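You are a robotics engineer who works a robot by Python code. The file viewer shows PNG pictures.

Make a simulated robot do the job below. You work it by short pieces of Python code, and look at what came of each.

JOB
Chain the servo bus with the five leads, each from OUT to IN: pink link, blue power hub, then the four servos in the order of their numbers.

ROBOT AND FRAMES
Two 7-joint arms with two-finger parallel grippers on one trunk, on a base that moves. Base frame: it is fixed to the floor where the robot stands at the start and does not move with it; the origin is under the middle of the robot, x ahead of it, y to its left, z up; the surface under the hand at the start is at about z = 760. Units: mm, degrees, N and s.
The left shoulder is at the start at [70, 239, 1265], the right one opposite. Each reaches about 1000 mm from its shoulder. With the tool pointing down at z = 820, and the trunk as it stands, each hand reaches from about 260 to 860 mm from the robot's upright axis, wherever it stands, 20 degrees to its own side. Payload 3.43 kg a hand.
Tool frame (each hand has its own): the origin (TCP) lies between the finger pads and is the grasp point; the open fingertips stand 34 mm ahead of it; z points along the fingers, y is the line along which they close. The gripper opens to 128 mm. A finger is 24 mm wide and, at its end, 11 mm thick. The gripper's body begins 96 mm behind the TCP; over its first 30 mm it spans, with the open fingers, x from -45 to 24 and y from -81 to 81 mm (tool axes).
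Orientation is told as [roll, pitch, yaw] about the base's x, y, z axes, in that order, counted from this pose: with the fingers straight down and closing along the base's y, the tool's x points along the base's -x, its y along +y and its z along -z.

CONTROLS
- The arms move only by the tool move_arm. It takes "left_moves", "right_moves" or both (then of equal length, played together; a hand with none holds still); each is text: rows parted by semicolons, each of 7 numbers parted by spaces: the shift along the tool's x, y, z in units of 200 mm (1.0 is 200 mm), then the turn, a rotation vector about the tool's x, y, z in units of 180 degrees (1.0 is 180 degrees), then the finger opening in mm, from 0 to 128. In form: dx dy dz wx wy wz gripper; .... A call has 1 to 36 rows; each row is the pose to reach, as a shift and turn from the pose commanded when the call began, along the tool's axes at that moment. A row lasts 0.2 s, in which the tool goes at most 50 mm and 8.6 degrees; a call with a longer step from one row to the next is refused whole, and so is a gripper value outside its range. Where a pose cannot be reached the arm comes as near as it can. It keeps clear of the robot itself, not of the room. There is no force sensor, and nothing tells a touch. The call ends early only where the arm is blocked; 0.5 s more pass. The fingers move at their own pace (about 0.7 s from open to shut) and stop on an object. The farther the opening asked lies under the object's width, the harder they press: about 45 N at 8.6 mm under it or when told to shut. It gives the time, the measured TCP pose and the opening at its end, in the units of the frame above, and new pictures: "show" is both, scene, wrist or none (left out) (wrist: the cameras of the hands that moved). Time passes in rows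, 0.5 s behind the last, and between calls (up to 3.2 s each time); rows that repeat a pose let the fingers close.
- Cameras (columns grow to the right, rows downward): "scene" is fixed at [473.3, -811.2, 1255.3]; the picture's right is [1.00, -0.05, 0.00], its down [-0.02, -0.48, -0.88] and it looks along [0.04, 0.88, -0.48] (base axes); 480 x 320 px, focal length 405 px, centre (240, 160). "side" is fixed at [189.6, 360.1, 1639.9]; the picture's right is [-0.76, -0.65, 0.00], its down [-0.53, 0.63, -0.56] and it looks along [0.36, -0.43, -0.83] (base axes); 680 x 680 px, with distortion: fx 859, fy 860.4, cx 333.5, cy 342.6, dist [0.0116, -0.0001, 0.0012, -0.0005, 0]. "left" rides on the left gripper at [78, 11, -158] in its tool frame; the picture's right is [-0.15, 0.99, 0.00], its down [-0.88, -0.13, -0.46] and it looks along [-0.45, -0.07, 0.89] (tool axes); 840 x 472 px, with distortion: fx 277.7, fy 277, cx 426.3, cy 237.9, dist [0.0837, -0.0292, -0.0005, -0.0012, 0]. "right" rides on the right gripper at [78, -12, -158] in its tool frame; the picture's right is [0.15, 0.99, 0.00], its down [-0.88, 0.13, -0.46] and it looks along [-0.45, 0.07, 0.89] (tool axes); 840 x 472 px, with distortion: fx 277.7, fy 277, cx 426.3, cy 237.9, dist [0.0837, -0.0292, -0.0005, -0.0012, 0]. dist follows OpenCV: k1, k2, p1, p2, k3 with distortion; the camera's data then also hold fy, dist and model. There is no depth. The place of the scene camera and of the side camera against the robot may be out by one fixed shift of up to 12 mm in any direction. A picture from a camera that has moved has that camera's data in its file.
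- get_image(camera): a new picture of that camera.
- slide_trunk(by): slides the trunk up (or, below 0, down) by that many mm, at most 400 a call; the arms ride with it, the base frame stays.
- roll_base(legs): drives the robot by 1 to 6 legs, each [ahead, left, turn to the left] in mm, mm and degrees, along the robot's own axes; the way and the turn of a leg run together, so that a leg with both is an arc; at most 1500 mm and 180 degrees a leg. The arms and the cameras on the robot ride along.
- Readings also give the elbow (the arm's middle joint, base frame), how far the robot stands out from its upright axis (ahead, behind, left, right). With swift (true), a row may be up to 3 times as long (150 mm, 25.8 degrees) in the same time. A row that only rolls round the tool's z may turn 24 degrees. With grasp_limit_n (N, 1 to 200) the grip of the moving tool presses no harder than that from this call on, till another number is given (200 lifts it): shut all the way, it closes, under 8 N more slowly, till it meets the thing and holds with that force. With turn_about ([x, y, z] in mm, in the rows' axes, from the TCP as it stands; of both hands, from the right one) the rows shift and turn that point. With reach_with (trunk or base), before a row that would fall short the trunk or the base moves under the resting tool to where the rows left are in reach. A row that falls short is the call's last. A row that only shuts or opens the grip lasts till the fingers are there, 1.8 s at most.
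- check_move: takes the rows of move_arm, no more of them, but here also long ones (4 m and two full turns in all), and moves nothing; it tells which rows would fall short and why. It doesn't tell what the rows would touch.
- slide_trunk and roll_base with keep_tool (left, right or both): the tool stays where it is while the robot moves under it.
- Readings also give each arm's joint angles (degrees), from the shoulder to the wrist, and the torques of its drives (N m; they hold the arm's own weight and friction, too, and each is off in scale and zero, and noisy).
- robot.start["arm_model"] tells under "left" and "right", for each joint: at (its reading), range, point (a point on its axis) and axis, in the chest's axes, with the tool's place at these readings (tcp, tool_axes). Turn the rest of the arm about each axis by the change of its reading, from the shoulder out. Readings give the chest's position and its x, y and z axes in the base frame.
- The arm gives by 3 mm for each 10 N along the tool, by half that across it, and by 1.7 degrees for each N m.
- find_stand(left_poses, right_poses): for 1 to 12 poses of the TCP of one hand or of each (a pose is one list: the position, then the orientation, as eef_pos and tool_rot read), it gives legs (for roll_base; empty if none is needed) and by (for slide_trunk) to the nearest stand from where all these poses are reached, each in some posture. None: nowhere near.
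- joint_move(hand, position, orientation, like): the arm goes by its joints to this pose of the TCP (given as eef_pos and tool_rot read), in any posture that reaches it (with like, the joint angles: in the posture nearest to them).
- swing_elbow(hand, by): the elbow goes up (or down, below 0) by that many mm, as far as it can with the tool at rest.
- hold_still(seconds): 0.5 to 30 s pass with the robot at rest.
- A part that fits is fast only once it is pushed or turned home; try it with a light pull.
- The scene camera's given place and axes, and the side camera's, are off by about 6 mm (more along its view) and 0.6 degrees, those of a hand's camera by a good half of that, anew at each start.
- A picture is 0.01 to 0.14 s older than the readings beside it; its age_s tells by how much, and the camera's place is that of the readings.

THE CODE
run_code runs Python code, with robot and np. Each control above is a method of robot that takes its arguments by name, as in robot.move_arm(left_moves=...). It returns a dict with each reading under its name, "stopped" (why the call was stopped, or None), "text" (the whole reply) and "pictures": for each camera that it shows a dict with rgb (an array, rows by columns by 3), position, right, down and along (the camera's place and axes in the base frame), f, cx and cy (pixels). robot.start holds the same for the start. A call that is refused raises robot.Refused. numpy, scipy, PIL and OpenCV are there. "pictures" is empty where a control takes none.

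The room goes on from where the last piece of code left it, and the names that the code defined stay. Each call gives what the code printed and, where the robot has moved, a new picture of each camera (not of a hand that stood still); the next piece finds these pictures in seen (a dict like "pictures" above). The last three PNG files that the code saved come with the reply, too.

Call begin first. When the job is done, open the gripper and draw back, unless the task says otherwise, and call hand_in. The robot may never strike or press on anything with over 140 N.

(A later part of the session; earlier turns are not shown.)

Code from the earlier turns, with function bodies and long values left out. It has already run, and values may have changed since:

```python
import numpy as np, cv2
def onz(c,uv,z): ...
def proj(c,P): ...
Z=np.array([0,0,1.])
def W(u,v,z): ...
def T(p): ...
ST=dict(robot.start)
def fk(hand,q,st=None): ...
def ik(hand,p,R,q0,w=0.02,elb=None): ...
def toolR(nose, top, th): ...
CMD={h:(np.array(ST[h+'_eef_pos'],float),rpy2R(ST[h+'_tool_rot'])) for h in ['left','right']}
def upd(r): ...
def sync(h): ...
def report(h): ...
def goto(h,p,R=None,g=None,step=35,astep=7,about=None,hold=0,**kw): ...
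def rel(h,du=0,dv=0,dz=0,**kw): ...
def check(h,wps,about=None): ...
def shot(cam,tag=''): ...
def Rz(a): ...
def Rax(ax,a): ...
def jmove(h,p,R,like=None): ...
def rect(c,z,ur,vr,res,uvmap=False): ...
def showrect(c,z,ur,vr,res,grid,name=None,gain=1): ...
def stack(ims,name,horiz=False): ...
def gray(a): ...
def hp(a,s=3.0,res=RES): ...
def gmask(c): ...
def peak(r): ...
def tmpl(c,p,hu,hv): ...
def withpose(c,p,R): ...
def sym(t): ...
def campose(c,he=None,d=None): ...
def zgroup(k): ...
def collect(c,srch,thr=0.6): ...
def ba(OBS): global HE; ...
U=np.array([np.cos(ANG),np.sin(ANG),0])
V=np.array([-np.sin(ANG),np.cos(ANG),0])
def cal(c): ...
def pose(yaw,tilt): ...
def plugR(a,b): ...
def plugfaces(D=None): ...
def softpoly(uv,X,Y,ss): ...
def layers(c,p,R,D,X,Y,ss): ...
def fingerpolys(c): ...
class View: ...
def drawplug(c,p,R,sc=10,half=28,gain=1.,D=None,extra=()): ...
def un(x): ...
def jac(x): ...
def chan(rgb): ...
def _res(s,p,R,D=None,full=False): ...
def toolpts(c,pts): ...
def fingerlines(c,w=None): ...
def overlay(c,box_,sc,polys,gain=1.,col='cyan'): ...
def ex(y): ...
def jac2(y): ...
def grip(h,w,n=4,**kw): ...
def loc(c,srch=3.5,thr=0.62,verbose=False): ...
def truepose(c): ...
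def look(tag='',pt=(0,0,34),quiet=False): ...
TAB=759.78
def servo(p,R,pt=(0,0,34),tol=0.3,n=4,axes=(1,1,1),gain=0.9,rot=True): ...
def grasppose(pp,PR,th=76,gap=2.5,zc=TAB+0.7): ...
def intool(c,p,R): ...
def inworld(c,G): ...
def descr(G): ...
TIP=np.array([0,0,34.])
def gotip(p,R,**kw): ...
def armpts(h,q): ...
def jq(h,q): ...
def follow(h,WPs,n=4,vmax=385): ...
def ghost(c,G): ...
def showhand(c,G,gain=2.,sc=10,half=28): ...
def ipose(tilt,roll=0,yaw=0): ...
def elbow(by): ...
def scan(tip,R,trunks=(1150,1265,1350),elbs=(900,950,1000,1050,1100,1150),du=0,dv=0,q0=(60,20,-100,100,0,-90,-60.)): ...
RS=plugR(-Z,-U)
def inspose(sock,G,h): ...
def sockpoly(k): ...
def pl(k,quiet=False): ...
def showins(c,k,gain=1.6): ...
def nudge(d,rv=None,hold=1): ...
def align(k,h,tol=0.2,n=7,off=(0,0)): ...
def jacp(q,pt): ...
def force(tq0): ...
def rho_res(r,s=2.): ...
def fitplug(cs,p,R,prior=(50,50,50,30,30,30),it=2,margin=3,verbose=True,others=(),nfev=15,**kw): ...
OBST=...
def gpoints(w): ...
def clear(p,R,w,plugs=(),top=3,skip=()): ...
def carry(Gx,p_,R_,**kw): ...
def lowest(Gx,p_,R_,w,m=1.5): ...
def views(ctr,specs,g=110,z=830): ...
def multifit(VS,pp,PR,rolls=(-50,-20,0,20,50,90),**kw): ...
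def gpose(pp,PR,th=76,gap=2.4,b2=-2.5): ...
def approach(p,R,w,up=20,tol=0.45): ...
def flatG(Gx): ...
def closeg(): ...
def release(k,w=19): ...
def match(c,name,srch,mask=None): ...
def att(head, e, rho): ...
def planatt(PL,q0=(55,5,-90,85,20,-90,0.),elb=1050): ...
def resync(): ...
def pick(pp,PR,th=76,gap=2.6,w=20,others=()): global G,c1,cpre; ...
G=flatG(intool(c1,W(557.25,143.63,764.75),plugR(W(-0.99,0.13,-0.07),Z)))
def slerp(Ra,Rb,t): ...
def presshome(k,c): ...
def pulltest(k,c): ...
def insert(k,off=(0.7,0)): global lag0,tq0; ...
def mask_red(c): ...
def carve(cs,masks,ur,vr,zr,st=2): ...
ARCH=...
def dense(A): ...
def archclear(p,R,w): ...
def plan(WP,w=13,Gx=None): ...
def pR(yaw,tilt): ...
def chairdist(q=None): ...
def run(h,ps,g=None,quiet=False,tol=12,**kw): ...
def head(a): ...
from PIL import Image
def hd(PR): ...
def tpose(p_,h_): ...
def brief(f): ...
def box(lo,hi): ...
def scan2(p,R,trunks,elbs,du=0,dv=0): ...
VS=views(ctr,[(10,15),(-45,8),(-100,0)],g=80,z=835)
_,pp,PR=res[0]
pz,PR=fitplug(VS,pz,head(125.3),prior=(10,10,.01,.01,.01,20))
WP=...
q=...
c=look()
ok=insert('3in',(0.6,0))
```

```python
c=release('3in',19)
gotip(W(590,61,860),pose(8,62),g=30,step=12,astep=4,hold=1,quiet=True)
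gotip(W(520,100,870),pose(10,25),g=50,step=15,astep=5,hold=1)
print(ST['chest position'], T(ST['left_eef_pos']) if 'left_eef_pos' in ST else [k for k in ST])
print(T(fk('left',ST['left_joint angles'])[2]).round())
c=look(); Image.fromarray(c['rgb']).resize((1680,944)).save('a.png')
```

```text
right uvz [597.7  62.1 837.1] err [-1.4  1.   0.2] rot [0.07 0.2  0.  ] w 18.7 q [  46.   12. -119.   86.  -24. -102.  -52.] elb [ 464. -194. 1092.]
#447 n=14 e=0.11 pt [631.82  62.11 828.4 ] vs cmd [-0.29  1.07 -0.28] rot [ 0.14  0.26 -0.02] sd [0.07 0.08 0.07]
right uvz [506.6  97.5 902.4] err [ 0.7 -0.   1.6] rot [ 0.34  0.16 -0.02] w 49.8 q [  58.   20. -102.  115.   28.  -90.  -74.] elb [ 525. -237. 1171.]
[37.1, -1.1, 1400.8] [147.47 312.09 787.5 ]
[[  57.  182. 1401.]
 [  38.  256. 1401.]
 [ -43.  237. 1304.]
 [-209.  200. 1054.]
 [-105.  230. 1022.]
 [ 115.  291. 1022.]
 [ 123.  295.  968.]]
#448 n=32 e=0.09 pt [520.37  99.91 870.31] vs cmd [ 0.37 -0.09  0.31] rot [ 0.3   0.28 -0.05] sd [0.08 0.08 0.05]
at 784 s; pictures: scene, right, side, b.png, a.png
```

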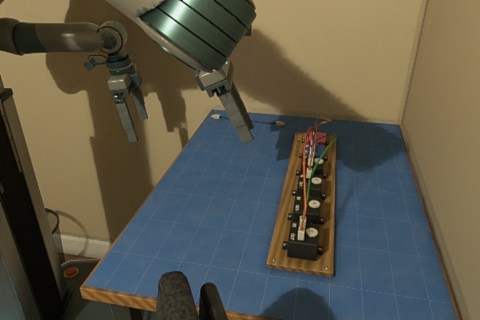

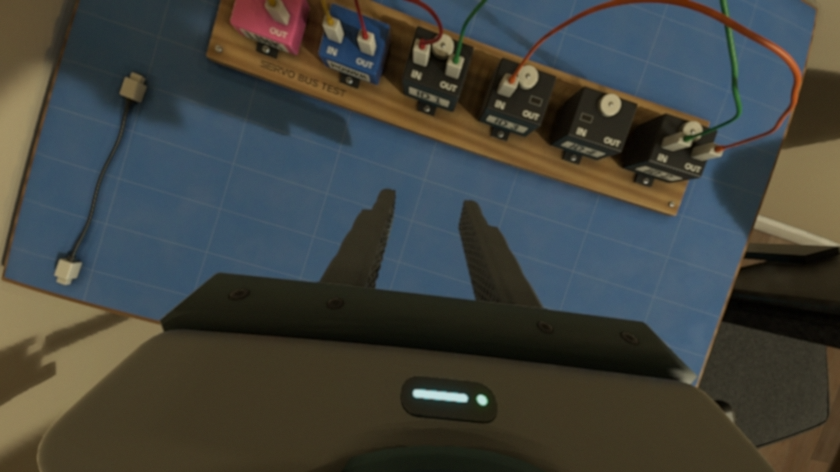

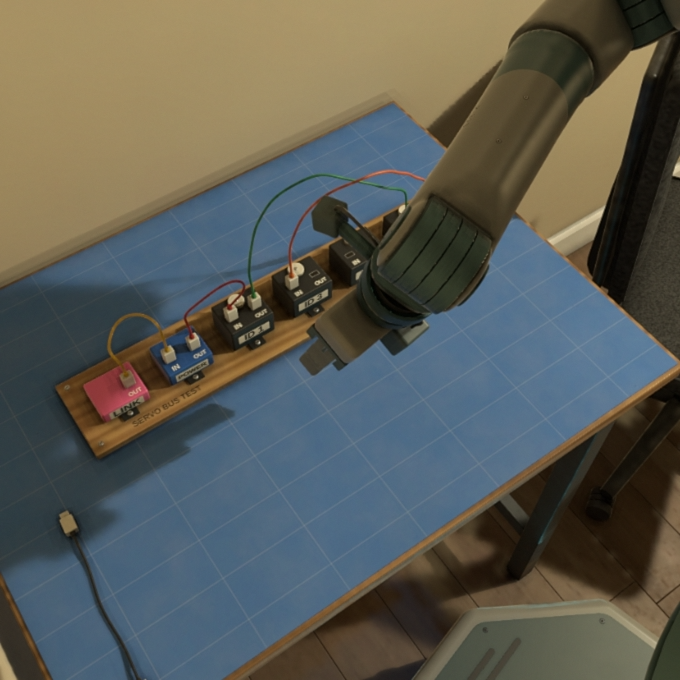

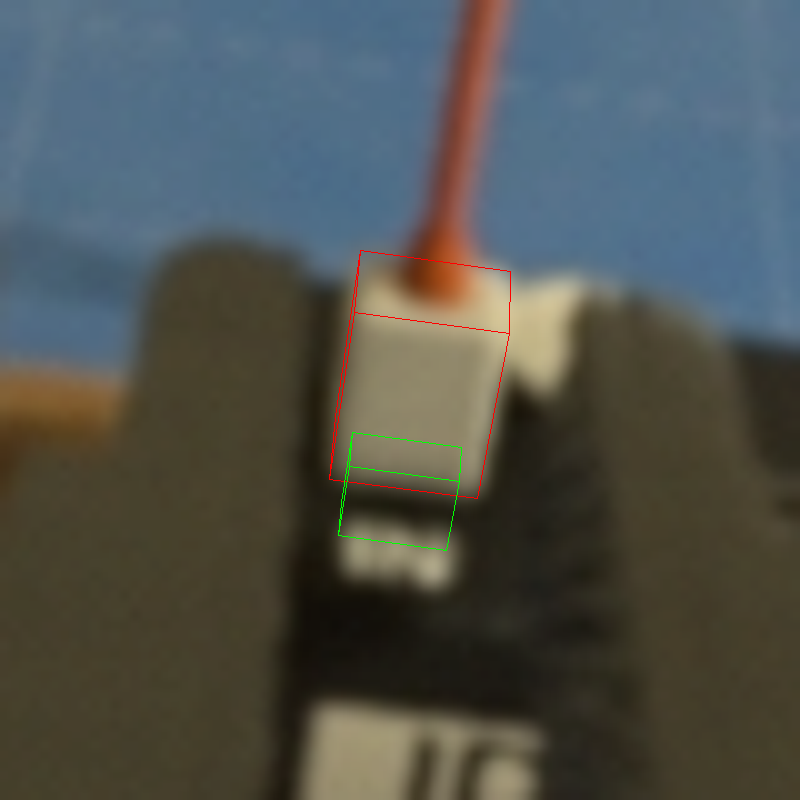

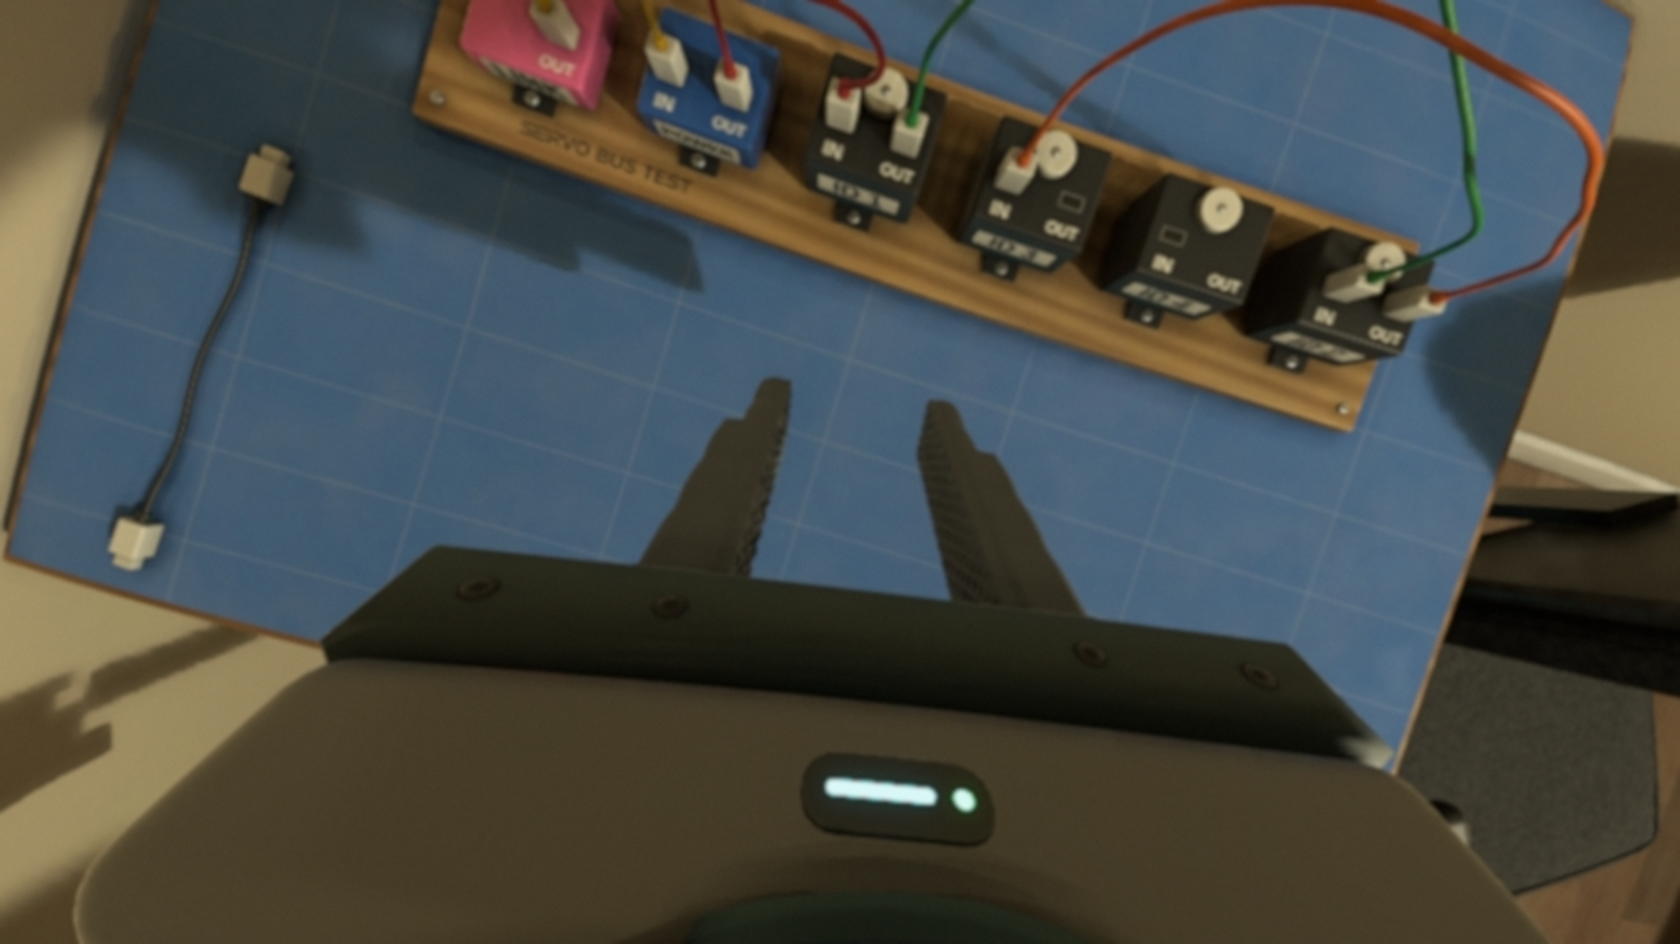

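```python
cA=c; cS=shot('side'); cN=shot('scene')
gotip(W(520,10,880),pose(0,55),g=50,step=15,astep=5,hold=2,quiet=True); cB=look()
gotip(W(520,120,900),pose(-20,45),g=50,step=15,astep=5,hold=2); cC=look()
def cmask(c_,col):
    hsv=cv2.cvtColor(c_['rgb'],cv2.COLOR_RGB2HSV).astype(int); h,s,v=hsv[...,0],hsv[...,1],hsv[...,2]
    if col=='g': m=(h>45)&(h<85)&(s>90)&(v>45)
    else: m=((h<12)|(h>175))&(s>130)&(v>70)
    return cv2.distanceTransform((~m).astype(np.uint8),cv2.DIST_L2,3)
def carve(cs_,col,tols):
    g=np.mgrid[590:780:2.5,-175:135:2.5,826:1010:2.5].reshape(3,-1).T; Pw=g@np.array([U,V,Z])
    keep=np.ones(len(g),bool)
    for c_,t in zip(cs_,tols):
        D=cmask(c_,col); uv=np.round(proj(c_,Pw[keep])).astype(int); ins=(uv[:,0]>=0)&(uv[:,0]<D.shape[1])&(uv[:,1]>=0)&(uv[:,1]<D.shape[0])
        k=np.zeros(len(uv),bool); k[ins]=D[uv[ins,1],uv[ins,0]]<=t; keep[keep]=k
    return g[keep]
ARC={}
for col in 'go':
    A_=carve([cB,cC,cS],col,[1,1,3]); ARC[col]=A_; print(col,len(A_))
    for v0 in range(-150,130,20):
        s_=A_[(A_[:,1]>=v0)&(A_[:,1]<v0+20)]
        if len(s_): print('  v',v0+10,'u %d..%d z %d..%d'%(s_[:,0].min(),s_[:,0].max(),s_[:,2].min(),s_[:,2].max()))
stack([Image.fromarray(cB['rgb']),Image.fromarray(cC['rgb'])],'a.png',True)
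print(brief(clear)); print(brief(toolpts))
```

```text
#451 n=25 e=0.16 pt [520.28   9.79 879.73] vs cmd [ 0.28 -0.21 -0.27] rot [ 0.36 -0.06  0.03] sd [0.13 0.14 0.13]
right uvz [498.4 128.5 921.8] err [ 1.   0.3 -2.2] rot [-0.03  0.33  0.07] w 49.8 q [  20.    0.  -65.  104.  -30. -115.  -95.] elb [ 305. -140. 1001.]
#452 n=23 e=0.10 pt [520.46 120.15 898.62] vs cmd [ 0.46  0.15 -1.38] rot [-0.04  0.34  0.06] sd [0.15 0.13 0.13]
g 414
  v -120 u 665..680 z 856..858
  v -100 u 650..680 z 861..881
  v -80 u 650..680 z 873..893
  v -60 u 655..685 z 888..903
  v -40 u 667..695 z 898..913
  v -20 u 680..697 z 908..921
  v 40 u 702..705 z 911..913
  v 60 u 695..705 z 908..913
  v 100 u 670..682 z 871..886
  v 120 u 652..670 z 826..871
o 175
  v -140 u 667..667 z 871..871
  v -120 u 650..662 z 876..893
  v -100 u 647..662 z 898..913
  v -80 u 645..662 z 913..926
  v -60 u 642..657 z 926..933
  v -40 u 647..657 z 933..938
  v -20 u 645..657 z 933..941
  v 0 u 650..657 z 936..941
  v 20 u 650..655 z 931..936
  v 40 u 652..655 z 928..931
  v 60 u 650..660 z 826..833
GLOBAL:gpoints + NULL FAST:w CALL:1 FAST:R ATTR:T OP:@ FAST:p OP:+ STORE_FAS:Pw GLOBAL:T + NULL FAST:Pw CALL:1 STORE_FAS:P BUILD_LIS:0 STORE_FAS:out GLOBAL:OBST GLOBAL:SEATED GET_ITER: FAST_AND_:k SWAP:2 BUILD_LIS:0 SWAP:2 GET_ITER: FOR_ITER:to L3 STORE_FAS:k, k FAST:skip CONTAINS_:1 POP_JUMP_:to L2 JUMP_BACK:to L1 FAST:k CONST:(651.5, 661) GLOBAL:SOCK FAST:k SUBSCR: CONST:1 SUBSCR: CONST:6.5 OP:- GLOBAL:SOCK FAST:k SUBSCR: CONST:1 SUBSCR: CONST:6.5 OP:+ BUILD_TUP:2 CONST:700 GLOBAL:SOCK FAST:k SUBSCR: CONST:2 SUBSCR: CONST:17.4 OP:+ BUILD_TUP:2 BUILD_TUP:4 LIST_APPE:2 JUMP_BACK:to L1 END_FOR: POP_TOP: SWAP:2 STORE_FAS:k OP:+ STORE_FAS:ob CONST:<code object sd at 0x7f6827e74940, file "<string>", line 27> MAKE_FUNC: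 STORE_FAS:sd FAST:ob GET_ITER: FOR_ITER:to L5 UNPACK_EX:1 STORE_FAS:n, b GLOBAL:np ATTR:array + NULL|self FAST:b GLOBAL:float CALL:2 STORE_FAS:b, out ATTR:append + NULL|self GLOBAL:round + NULL GLOBAL:float + NULL FAST:sd FAST_FAST:P, b CONST:None CONST:None BUILD_SLI:2 CONST:0 BUILD_TUP:2 SUBSCR: FAST:b CONST:None CONST:None BUILD_SLI:2 CONST:1 BUILD_TUP:2 SUBSCR: CALL:3 CALL:1 CONST:1 CALL:2 FAST:n BUILD_TUP:2 CALL:1 POP_TOP: JUMP_BACK:to L4 END_FOR: POP_TOP: GLOBAL:enumerate + NULL FAST:plugs CALL:1 GET_ITER: FOR_ITER:to L7 UNPACK_SE:2 STORE_FAS:i UNPACK_SE:2 STORE_FAS:pp_ STORE_FAS:PR_ FAST_FAST:Pw, pp_ OP:- FAST:PR_ OP:@ STORE_FAS:Q FAST:out ATTR:append + NULL|self GLOBAL:round + NULL GLOBAL:float + NULL GLOBAL:min + NULL FAST:sd FAST:Q GLOBAL:np ATTR:array + NULL|self BUILD_LIS:0 CONST:(-17.4, -6.5, -4.7) LIST_EXTE:1 CALL:1 GLOBAL:np ATTR:array + NULL|self BUILD_LIS:0 CONST:(0, 6.5, 4.7) LIST_EXTE:1 CALL:1 CALL:3 FAST:sd FAST:Q GLOBAL:np ATTR:array + NULL|self BUILD_LIS:0 CONST:(0, -5, -2.5) LIST_EXTE:1 CALL:1 GLOBAL:np ATTR:array + NULL|self BUILD_LIS:0 CONST:(7.8, 5, 2.5) LIST_EXTE:1 CALL:1 CALL:3 CALL:2 CALL:1 CONST:1 CALL:2 CONST:'plug%d' FAST:i OP:% BUILD_TUP:2 CALL:1 POP_TOP: JUMP_BACK:to L6 END_FOR: POP_TOP: GLOBAL:sorted + NULL FAST:out CALL:1 CONST:None FAST:top SLICE: RETURN_VA: SWAP:2 POP_TOP: SWAP:2 STORE_FAS:k RERAISE:0
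GLOBAL:np ATTR:array + NULL|self FAST:pts GLOBAL:float CALL:2 GLOBAL:HE CONST:0 SUBSCR: OP:- GLOBAL:HE CONST:1 SUBSCR: ATTR:T OP:@ GLOBAL:camR + NULL FAST:c CALL:1 OP:@ FAST:c CONST:'position' SUBSCR: OP:+ RETURN_VA:
at 788 s; pictures: scene, right, side, a.png
```

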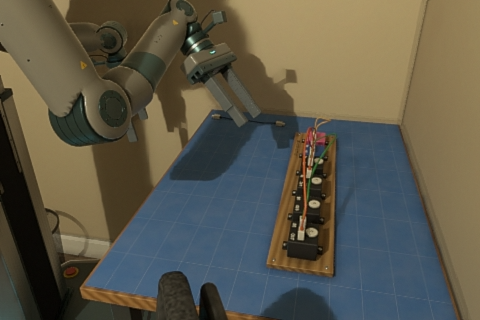

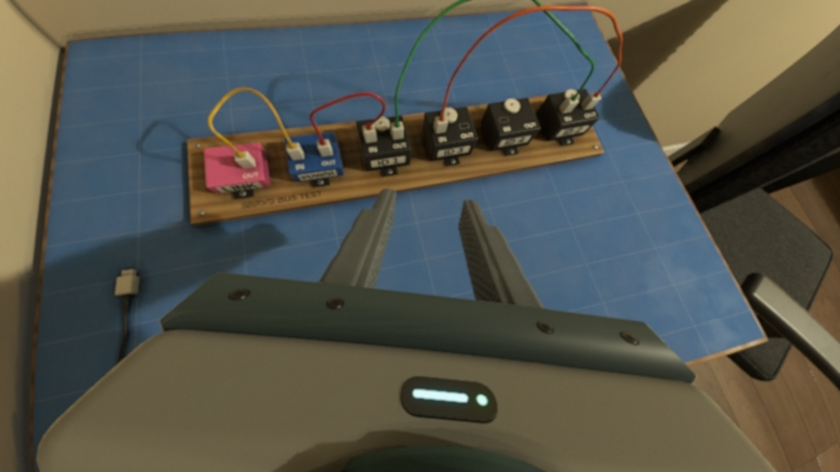

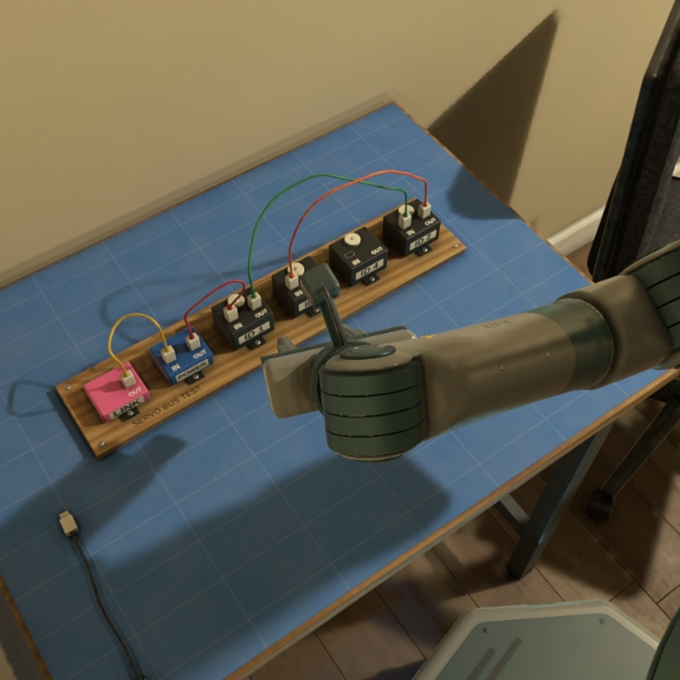

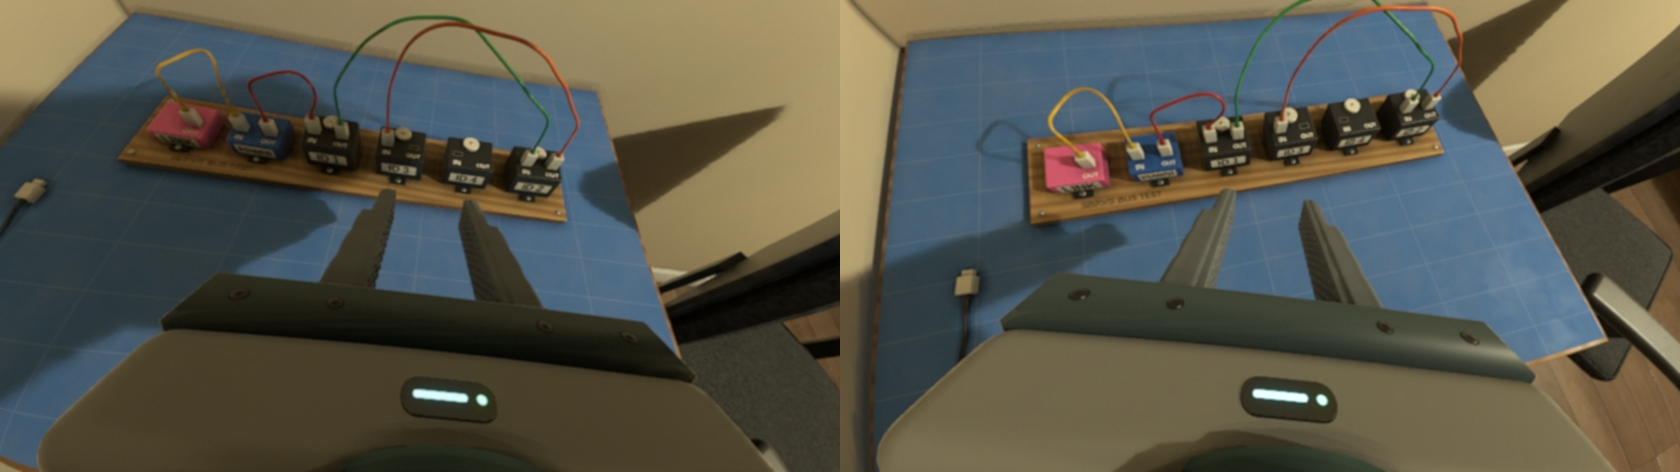

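```python
elbow(90); resync()
print([np.array(a).round().tolist() for a in ARCH]); print([o for o in OBST if 'wall' in o[0]])
ARCH.append(np.array([(656,61,824),(654,58,880),(653,35,928),(652,0,938),(650,-40,935),(652,-80,918),(656,-120,885),(660,-141,860),(656,-141,824)],float))
ARCH.append(np.array([(656,114,824),(665,112,865),(680,95,885),(700,55,912),(700,10,925),(688,-20,915),(668,-70,890),(660,-105,865),(656,-109,824)],float))
for c_ in (cA,cC):
    pass
pe=W(560,414,TAB+4.95); PE=head(0)
for roll in (0,10,15,20):
    a=PE[:,0]; R=Rax(U,roll)@toolR(-a,Z,90); tip=pe-7*a; tip[2]=TAB+3.5
    print(roll,T(-R[:,2]).round(2),clear(tip-R@TIP,R,22,[(pe,PE)],4))
    if roll>=10: scan2(tip-R@TIP,R,(1200,1265,1330),(950,1000,1050,1100,1150))
stack([drawplug(c_,pe,PE,8,35,1.6) for c_ in (cA,cC)],'a.png',True)
```

```text
chest axes: [[1.0, -0.0027, -0.0011], [0.0027, 1.0, -0.0008], [0.0011, 0.0008, 1.0]]
right uvz [498.2 128.8 921.9] err [ 0.8  0.5 -2.1] rot [-0.07  0.24  0.17] w 49.8 q [  20.    0.  -65.  104.  -30. -115.  -95.] elb [ 305. -140. 1001.]
[[[656.0, 146.0, 825.0], [648.0, 137.0, 838.0], [640.0, 130.0, 852.0], [645.0, 131.0, 868.0], [653.0, 142.0, 879.0], [654.0, 165.0, 872.0], [656.0, 185.0, 855.0], [656.0, 197.0, 835.0], [656.0, 199.0, 812.0]]]
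[('wallL', (-1000, 1000), (520, 900), (0, 3000)), ('wallB', (903, 1500), (-1000, 1000), (0, 3000))]
0 [ 0. -0.  1.] [(3.5, 'table'), (4.5, 'plug0'), (11.0, 'wallL'), (53.1, 'board')]
10 [ 0.   -0.17  0.98] [(-0.3, 'table'), (3.6, 'plug0'), (35.0, 'wallL'), (51.5, 'board')]
   1200 (433 52 999) j3 -56 j6 -89 gap 332 | (473 38 1049) j3 -79 j6 -79 gap 321 | (490 42 1099) j3 -98 j6 -68 gap 327 | (490 57 1149) j3 -116 j6 -57 gap 342 |
   1265 (414 59 1049) j3 -57 j6 -81 gap 355 | (456 50 1099) j3 -87 j6 -70 gap 350 | (469 62 1149) j3 -111 j6 -59 gap 363 |
   1330 
15 [ 0.   -0.26  0.97] [(-2.2, 'table'), (3.1, 'plug0'), (47.9, 'wallL'), (50.3, 'board')]
   1200 (399 50 957) j3 -42 j6 -93 gap 336 | (460 19 999) j3 -65 j6 -83 gap 309 | (492 12 1049) j3 -83 j6 -72 gap 304 | (507 17 1099) j3 -99 j6 -62 gap 311 | (507 33 1149) j3 -115 j6 -52 gap 329 |
   1265 (446 24 1049) j3 -70 j6 -74 gap 329 | (478 23 1099) j3 -91 j6 -64 gap 331 | (489 36 1149) j3 -110 j6 -53 gap 347 |
   1330 (417 43 1099) j3 -68 j6 -67 gap 367 | (450 47 1149) j3 -101 j6 -54 gap 374 |
20 [ 0.   -0.34  0.94] [(-4.0, 'table'), (2.8, 'plug0'), (47.4, 'board'), (61.2, 'wallL')]
   1200 (423 16 949) j3 -50 j6 -87 gap 314 | (478 -7 999) j3 -71 j6 -76 gap 289 | (507 -11 1049) j3 -86 j6 -66 gap 286 | (520 -4 1099) j3 -100 j6 -56 gap 297 | (521 12 1149) j3 -115 j6 -46 gap 316 |
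   1265 (408 16 999) j3 -51 j6 -79 gap 328 | (466 -3 1049) j3 -76 j6 -68 gap 307 | (493 0 1099) j3 -94 j6 -57 gap 313 | (504 14 1149) j3 -111 j6 -47 gap 333 |
   1330 (368 40 1051) j3 -38 j6 -72 gap 370 | (443 12 1099) j3 -79 j6 -59 gap 334 | (471 21 1149) j3 -104 j6 -48 gap 353 |
at 789 s; pictures: scene, side, a.png
```

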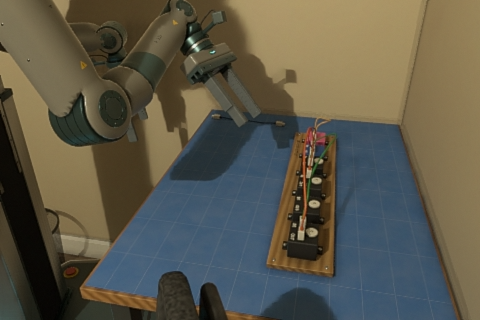

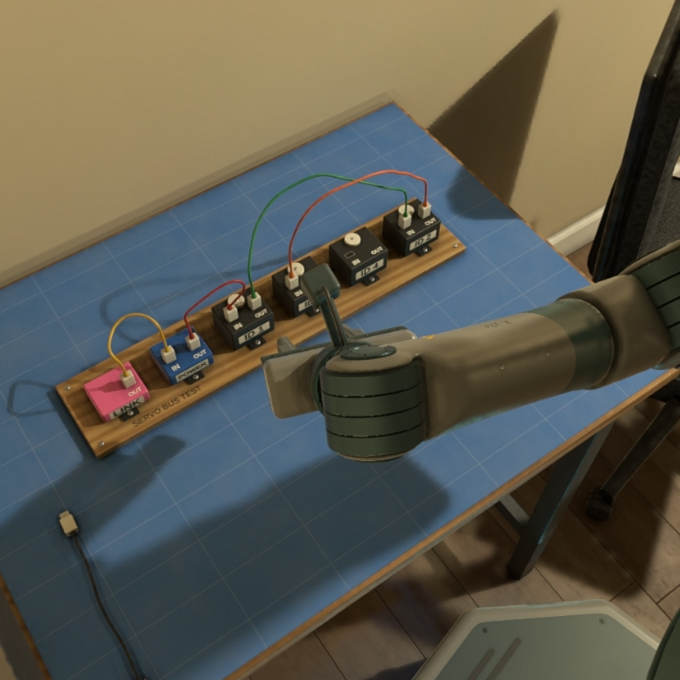

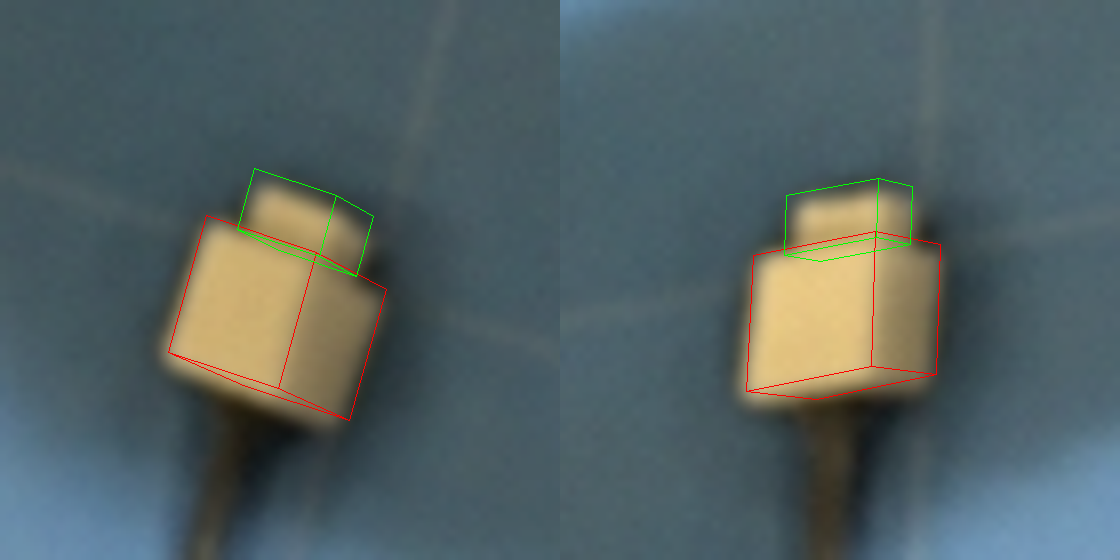

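```python
gotip(W(520,110,870),pose(5,12),g=30,step=15,astep=5,hold=1)
elbow(1100-ST['right_elbow'][2])
r=upd(robot.slide_trunk(by=1265-ST['chest position'][2],keep_tool='right')); print(r['stopped']); sync('left'); report('right'); print(chairdist(),ST['chest position'],T(ST['left_eef_pos']))
resync()
if ST['right_elbow'][2]<1090: elbow(1110-ST['right_elbow'][2]); resync()
gotip(W(530,280,850),Rax(U,12)@pose(0,5),step=20,astep=5,hold=2); V1=look()
```

```text
right uvz [513.8 110.2 904.9] err [0.8 0.8 1.6] rot [-0.07 -0.31 -0.21] w 29.6 q [  17.    2.  -41.  108.    4. -112. -129.] elb [ 305. -162.  997.]
chest axes: [[1.0, -0.0028, -0.0015], [0.0028, 1.0, -0.0002], [0.0015, 0.0002, 1.0]]
right uvz [512.9 110.2 904.5] err [-0.   0.8  1.2] rot [-0.07 -0.31 -0.11] w 29.6 q [  42.   18.  -75.  108.   34. -100.  -92.] elb [ 464. -229. 1096.]
None
right uvz [511.2 109.6 904.4] err [-1.7  0.3  1.1] rot [ 0.02 -0.2  -0.29] w 29.6 q [  52.   16.  -68.  119.   46. -115.  -86.] elb [ 509. -205. 1017.]
97 [36.1, -1.4, 1266.0] [147.44 310.22 653.  ]
chest axes: [[1.0, -0.0028, -0.0019], [0.0028, 1.0, -0.0002], [0.0019, 0.0002, 1.0]]
right uvz [511.1 109.2 904. ] err [-1.7 -0.5 -1. ] rot [ 0.03 -0.17  0.04] w 29.6 q [  66.   19.  -85.  119.   57. -102.  -75.] elb [ 557. -217. 1099.]
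right uvz [527.6 273.7 884.5] err [0.6 0.7 1.4] rot [-0.04 -0.01  0.25] w 29.6 q [ 64.   5. -80.  95.  57. -88. -80.] elb [ 538. -108. 1080.]
#456 n=18 e=0.12 pt [530.42 279.91 850.19] vs cmd [ 0.42 -0.09  0.19] rot [-0.12  0.17  0.23] sd [0.12 0.09 0.09]
at 799 s; pictures: scene, right, left, side
```

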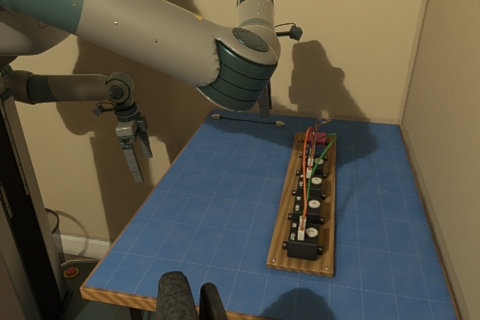

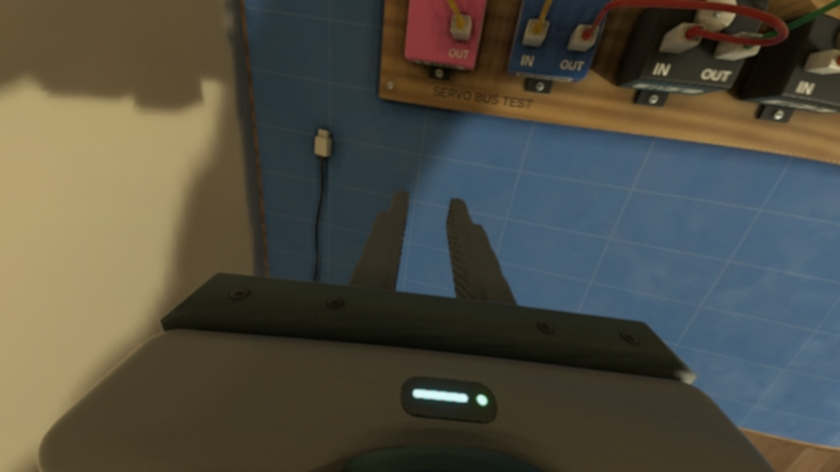

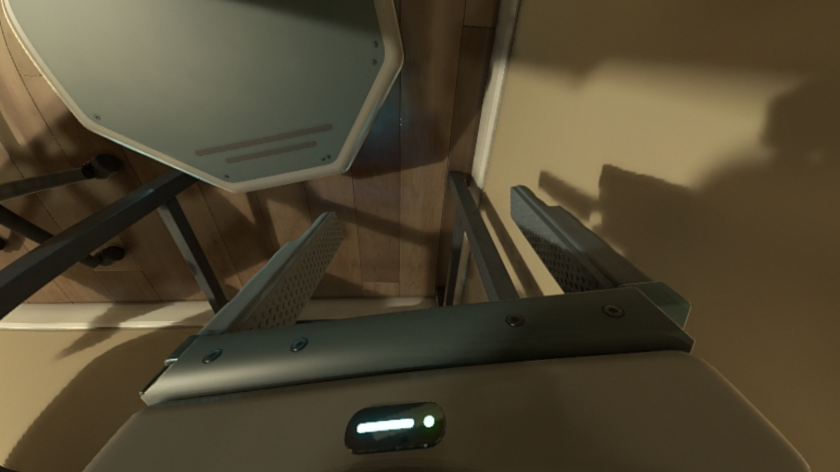

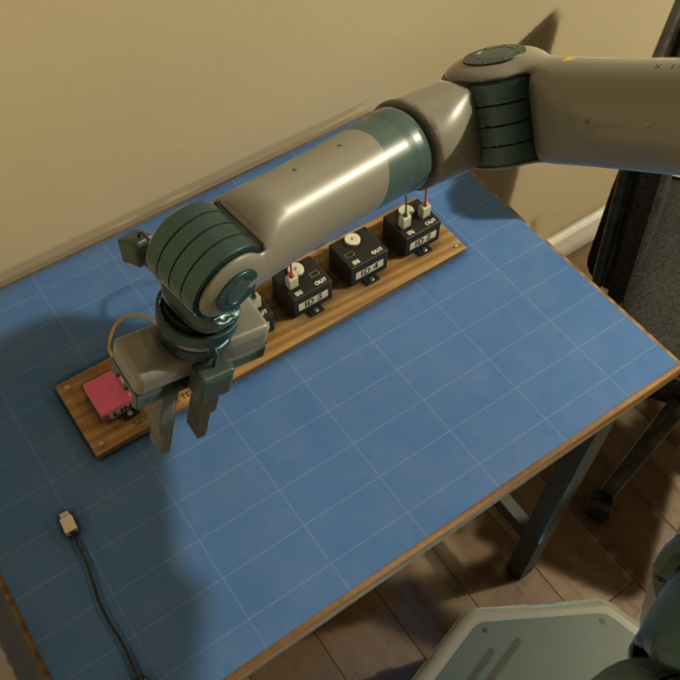

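```python
print('table edge',T(onz(V1,np.array([258,160]),TAB)).round(),T(onz(V1,np.array([267,260]),TAB)).round())
Rt=Rax(U,9)@pose(0,0)
gotip(W(548,400,815),Rt,step=15,astep=5,hold=2); V2=look()
pe,PE=fitplug([cA,cC,V1,V2],W(558,414,TAB+4.95),head(0),prior=(10,10,.01,.01,.01,20),it=3); print(hd(PE))
stack([drawplug(c_,pe,PE,8,35,1.6) for c_ in (V1,V2)],'a.png',True)
a=PE[:,0]; R=Rax(a,9)@toolR(-a,Z,90); tip=pe-7*a; tip[2]=TAB+4.6
print(clear(tip-R@TIP,R,21,[(pe,PE)],4))
```

```text
table edge [520. 495. 760.] [391. 494. 760.]
right uvz [547.1 396.6 850.7] err [-0.9  1.9  2.1] rot [ 0.    0.4  -0.09] w 29.6 q [ 65. -15. -79.  56.  62. -81. -96.] elb [ 480.   29. 1101.]
#457 n=14 e=0.14 pt [547.15 401.75 816.01] vs cmd [-0.85  1.75  1.01] rot [-0.08  0.36 -0.12] sd [0.12 0.09 0.17]
plug [558.58 413.55 764.73] a [ 1.   -0.06 -0.  ] b [ 0. -0.  1.] rms 1.77 sd [0.03 0.03 0.01 0.01 0.01 0.14]
-3.256687982257044
[(1.2, 'table'), (3.3, 'plug0'), (30.1, 'wallL'), (53.7, 'board')]
at 801 s; pictures: scene, right, side, a.png
```

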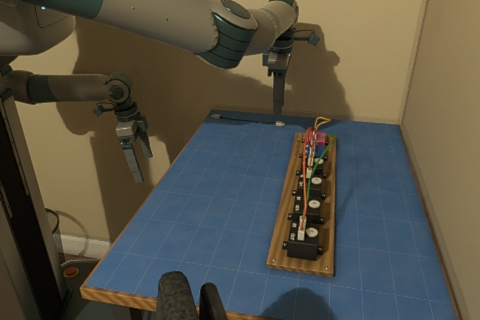

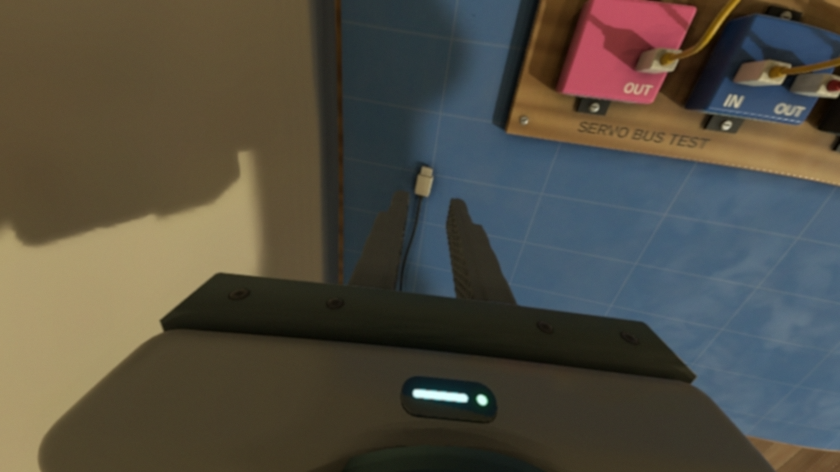

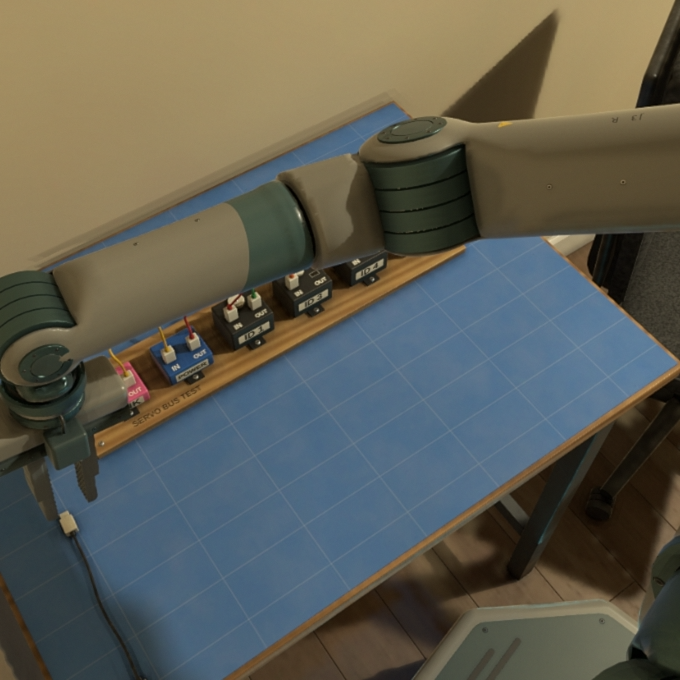

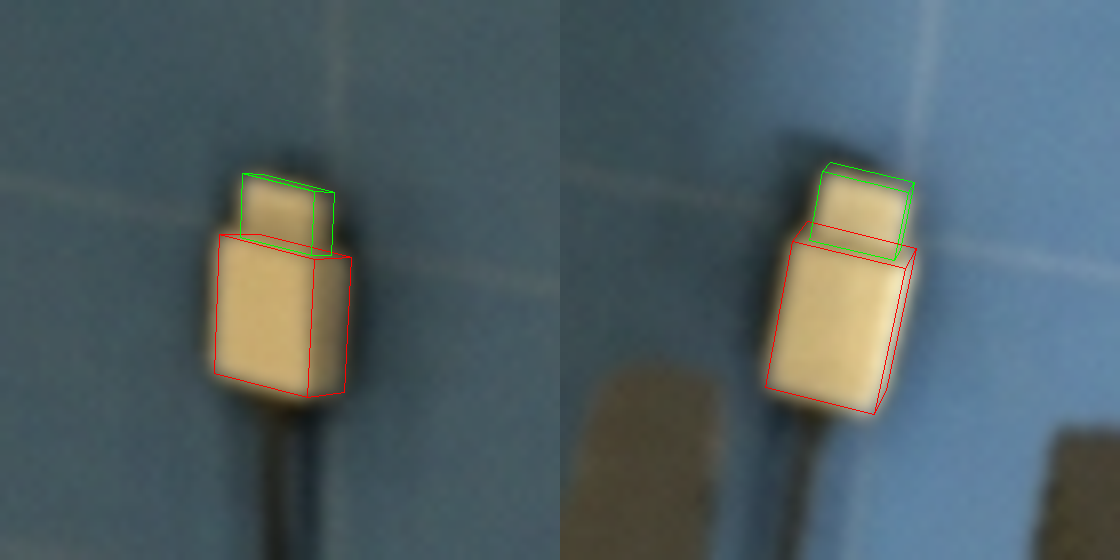

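```python
resync(); tip[2]=TAB+4.3
c=approach(tip-R@TIP+Z*0.0,R,21,tol=0.7)
i0=drawplug(c,pe,PE,10,30,1.5,extra=fingerlines(c))
run('right',[CMD['right']]*8,[16,12,6,0,0,0,0,0],grasp_limit_n=20)
c=look(); stack([i0,drawplug(c,pe,PE,10,30,1.5)],'a.png',True)
```

```text
right uvz [551.8 405.9 819.6] err [0.7 0.3 2.2] rot [-0.02 -0.4   0.27] w 20.6 q [ 63. -18. -80.  50.  60. -78. -96.] elb [ 468.   37. 1089.]
  servo #459 n=10 err [-0.82  1.3  -0.86] rot [-0.05  0.35 -0.28]
  servo #460 n=10 err [-0.29  0.44 -0.28] rot [ 0.07 -0.16  0.18]
  servo #461 n=8 err [ 0.75  0.36 -2.35] rot [ 0.07 -0.22  0.21]
  servo #462 n=8 err [-0.19  0.22 -0.89] rot [ 0.06 -0.2   0.24]
  servo #463 n=8 err [-0.25  0.45  0.61] rot [ 0.07 -0.2   0.25]
right uvz [551.1 407.9 797.8] err [-0.2 -1.7  0.5] rot [ 0.14 -0.46  0.16] w 12.1 q [ 62. -19. -80.  46.  59. -75. -98.] elb [ 459.   48. 1080.]
#464 n=8 e=0.16 pt [551.85 413.52 763.92] vs cmd [ 0.47 -1.36  0.24] rot [ 0.17 -0.4   0.09] sd [0.1  0.08 0.22]
at 809 s; pictures: scene, right, side, a.png
```

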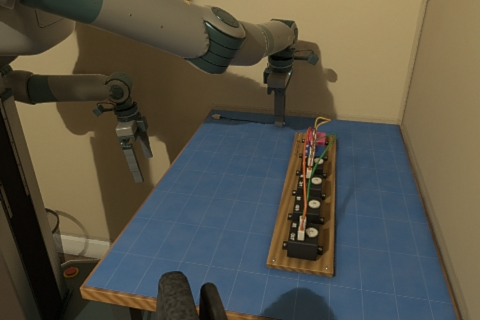

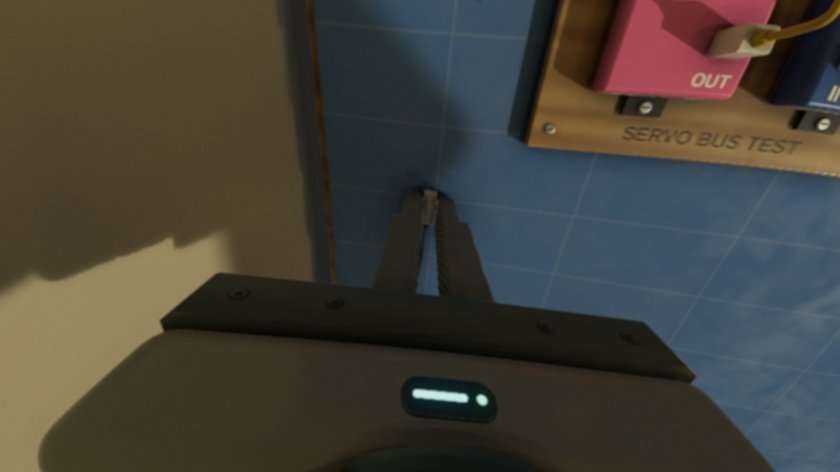

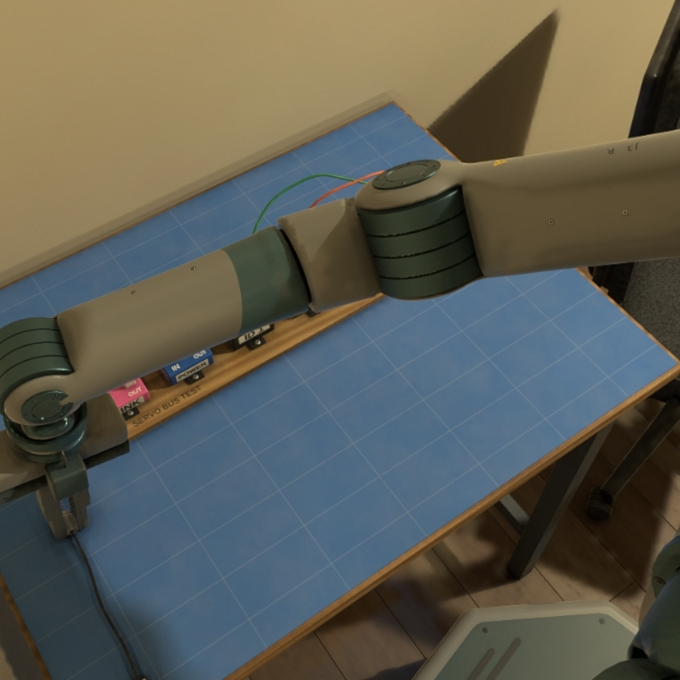

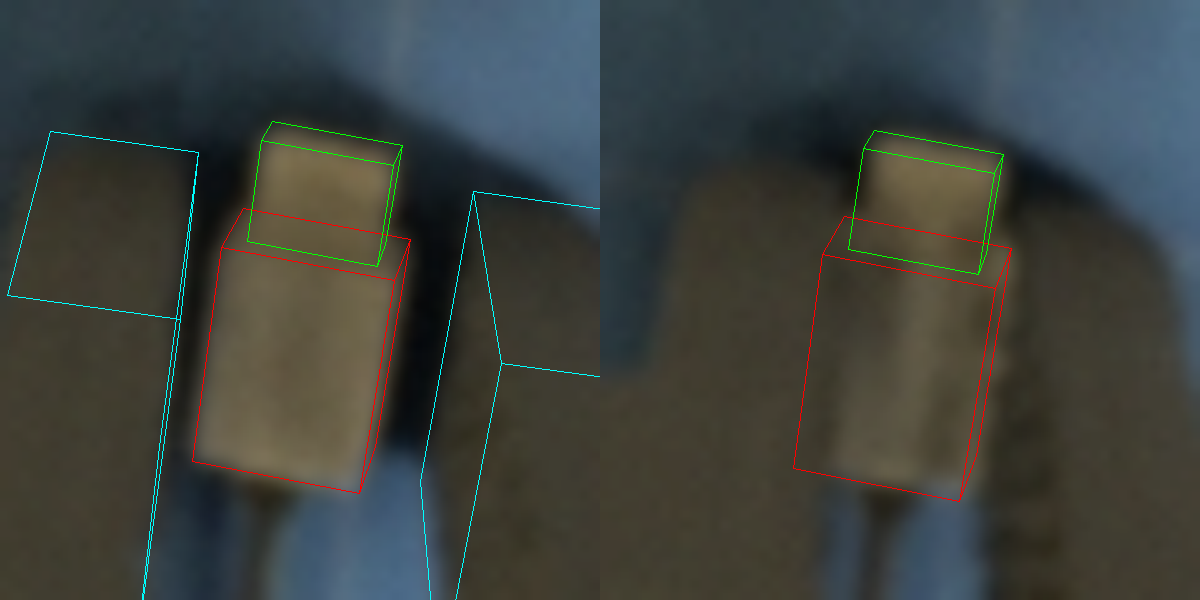

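```python
p_now,R_now=CMD['right']; corr=(p_now+R_now@TIP)-tip; print(T(corr)); corr=corr*np.array([0,0,1.])
def tow(pts,p2,L=192,z=9):
    out=[]; p2=np.array(p2,float); prev=np.array(pts[0],float)
    for P_ in pts[1:]:
        for s_ in np.linspace(0,1,30)[1:]:
            p1=prev+(np.array(P_)-prev)*s_; d=p1-p2; n=np.linalg.norm(d)
            if n>L: p2=p1-d/n*L
        prev=np.array(P_,float); out.append((P_,np.degrees(np.arctan2(d[1],d[0])),p2.round()))
    return out
TW=tow([(551.5,414),(548,370),(538,310),(520,240),(495,160),(470,70),(452,-20),(442,-110),(438,-185)],(360,420))
for t in TW: print(t)
gotip(tip+corr+Z*4,R_now,step=4,quiet=True)
for (P_,h_,_),roll in zip(TW[:4],(7,3,0,0)):
    a_=head(h_)[:,0]; R_=Rax(a_,roll)@toolR(-a_,Z,90); t_=W(*P_,TAB+8)+corr
    print(clear(t_-R_@TIP,R_,13,top=2),archclear(t_-R_@TIP,R_,13))
    gotip(t_,R_,step=12,astep=4)
```

```text
[-0.2   0.93 -0.4 ]
((548, 370), np.float64(-14.923206458452794), array([362., 419.]))
((538, 310), np.float64(-32.41908141852534), array([376., 413.]))
((520, 240), np.float64(-51.363990743314105), array([400., 390.]))
((495, 160), np.float64(-69.35449741441816), array([427., 340.]))
((470, 70), np.float64(-82.74256561523553), array([446., 260.]))
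((452, -20), np.float64(-89.6924708183875), array([451., 172.]))
((442, -110), np.float64(-92.17359788596191), array([449.,  82.]))
((438, -185), np.float64(-92.45669591470539), array([446.,   7.]))
[(5.5, 'table'), (43.7, 'board')] 137.1
right uvz [546.3 365.  801.5] err [-0.6 -1.   0.4] rot [0.22 0.05 0.04] w 12.1 q [ 60. -12. -80.  60.  56. -81. -80.] elb [ 480.    2. 1064.]
[(6.7, 'table'), (43.5, 'board')] 109.7
right uvz [538.1 305.9 802.6] err [ 1.1 -2.6  1.3] rot [ 0.09 -0.41  0.13] w 12.1 q [ 58.  -6. -80.  72.  54. -89. -59.] elb [ 495.  -41. 1048.]
[(7.6, 'table'), (59.8, 'board')] 85.0
right uvz [521.3 236.8 800.1] err [ 1.3 -3.2 -1.3] rot [ 0.13 -0.16  0.18] w 12.1 q [ 54.   2. -77.  84.  52. -96. -38.] elb [ 499. -102. 1019.]
[(7.6, 'table'), (85.4, 'board')] 66.8
right uvz [496.2 156.7 799.6] err [ 1.2 -3.3 -1.8] rot [0.19 0.07 0.07] w 12.1 q [  48.   12.  -73.  101.   50. -102.  -18.] elb [ 485. -179.  989.]
at 818 s; pictures: scene, right, side
```

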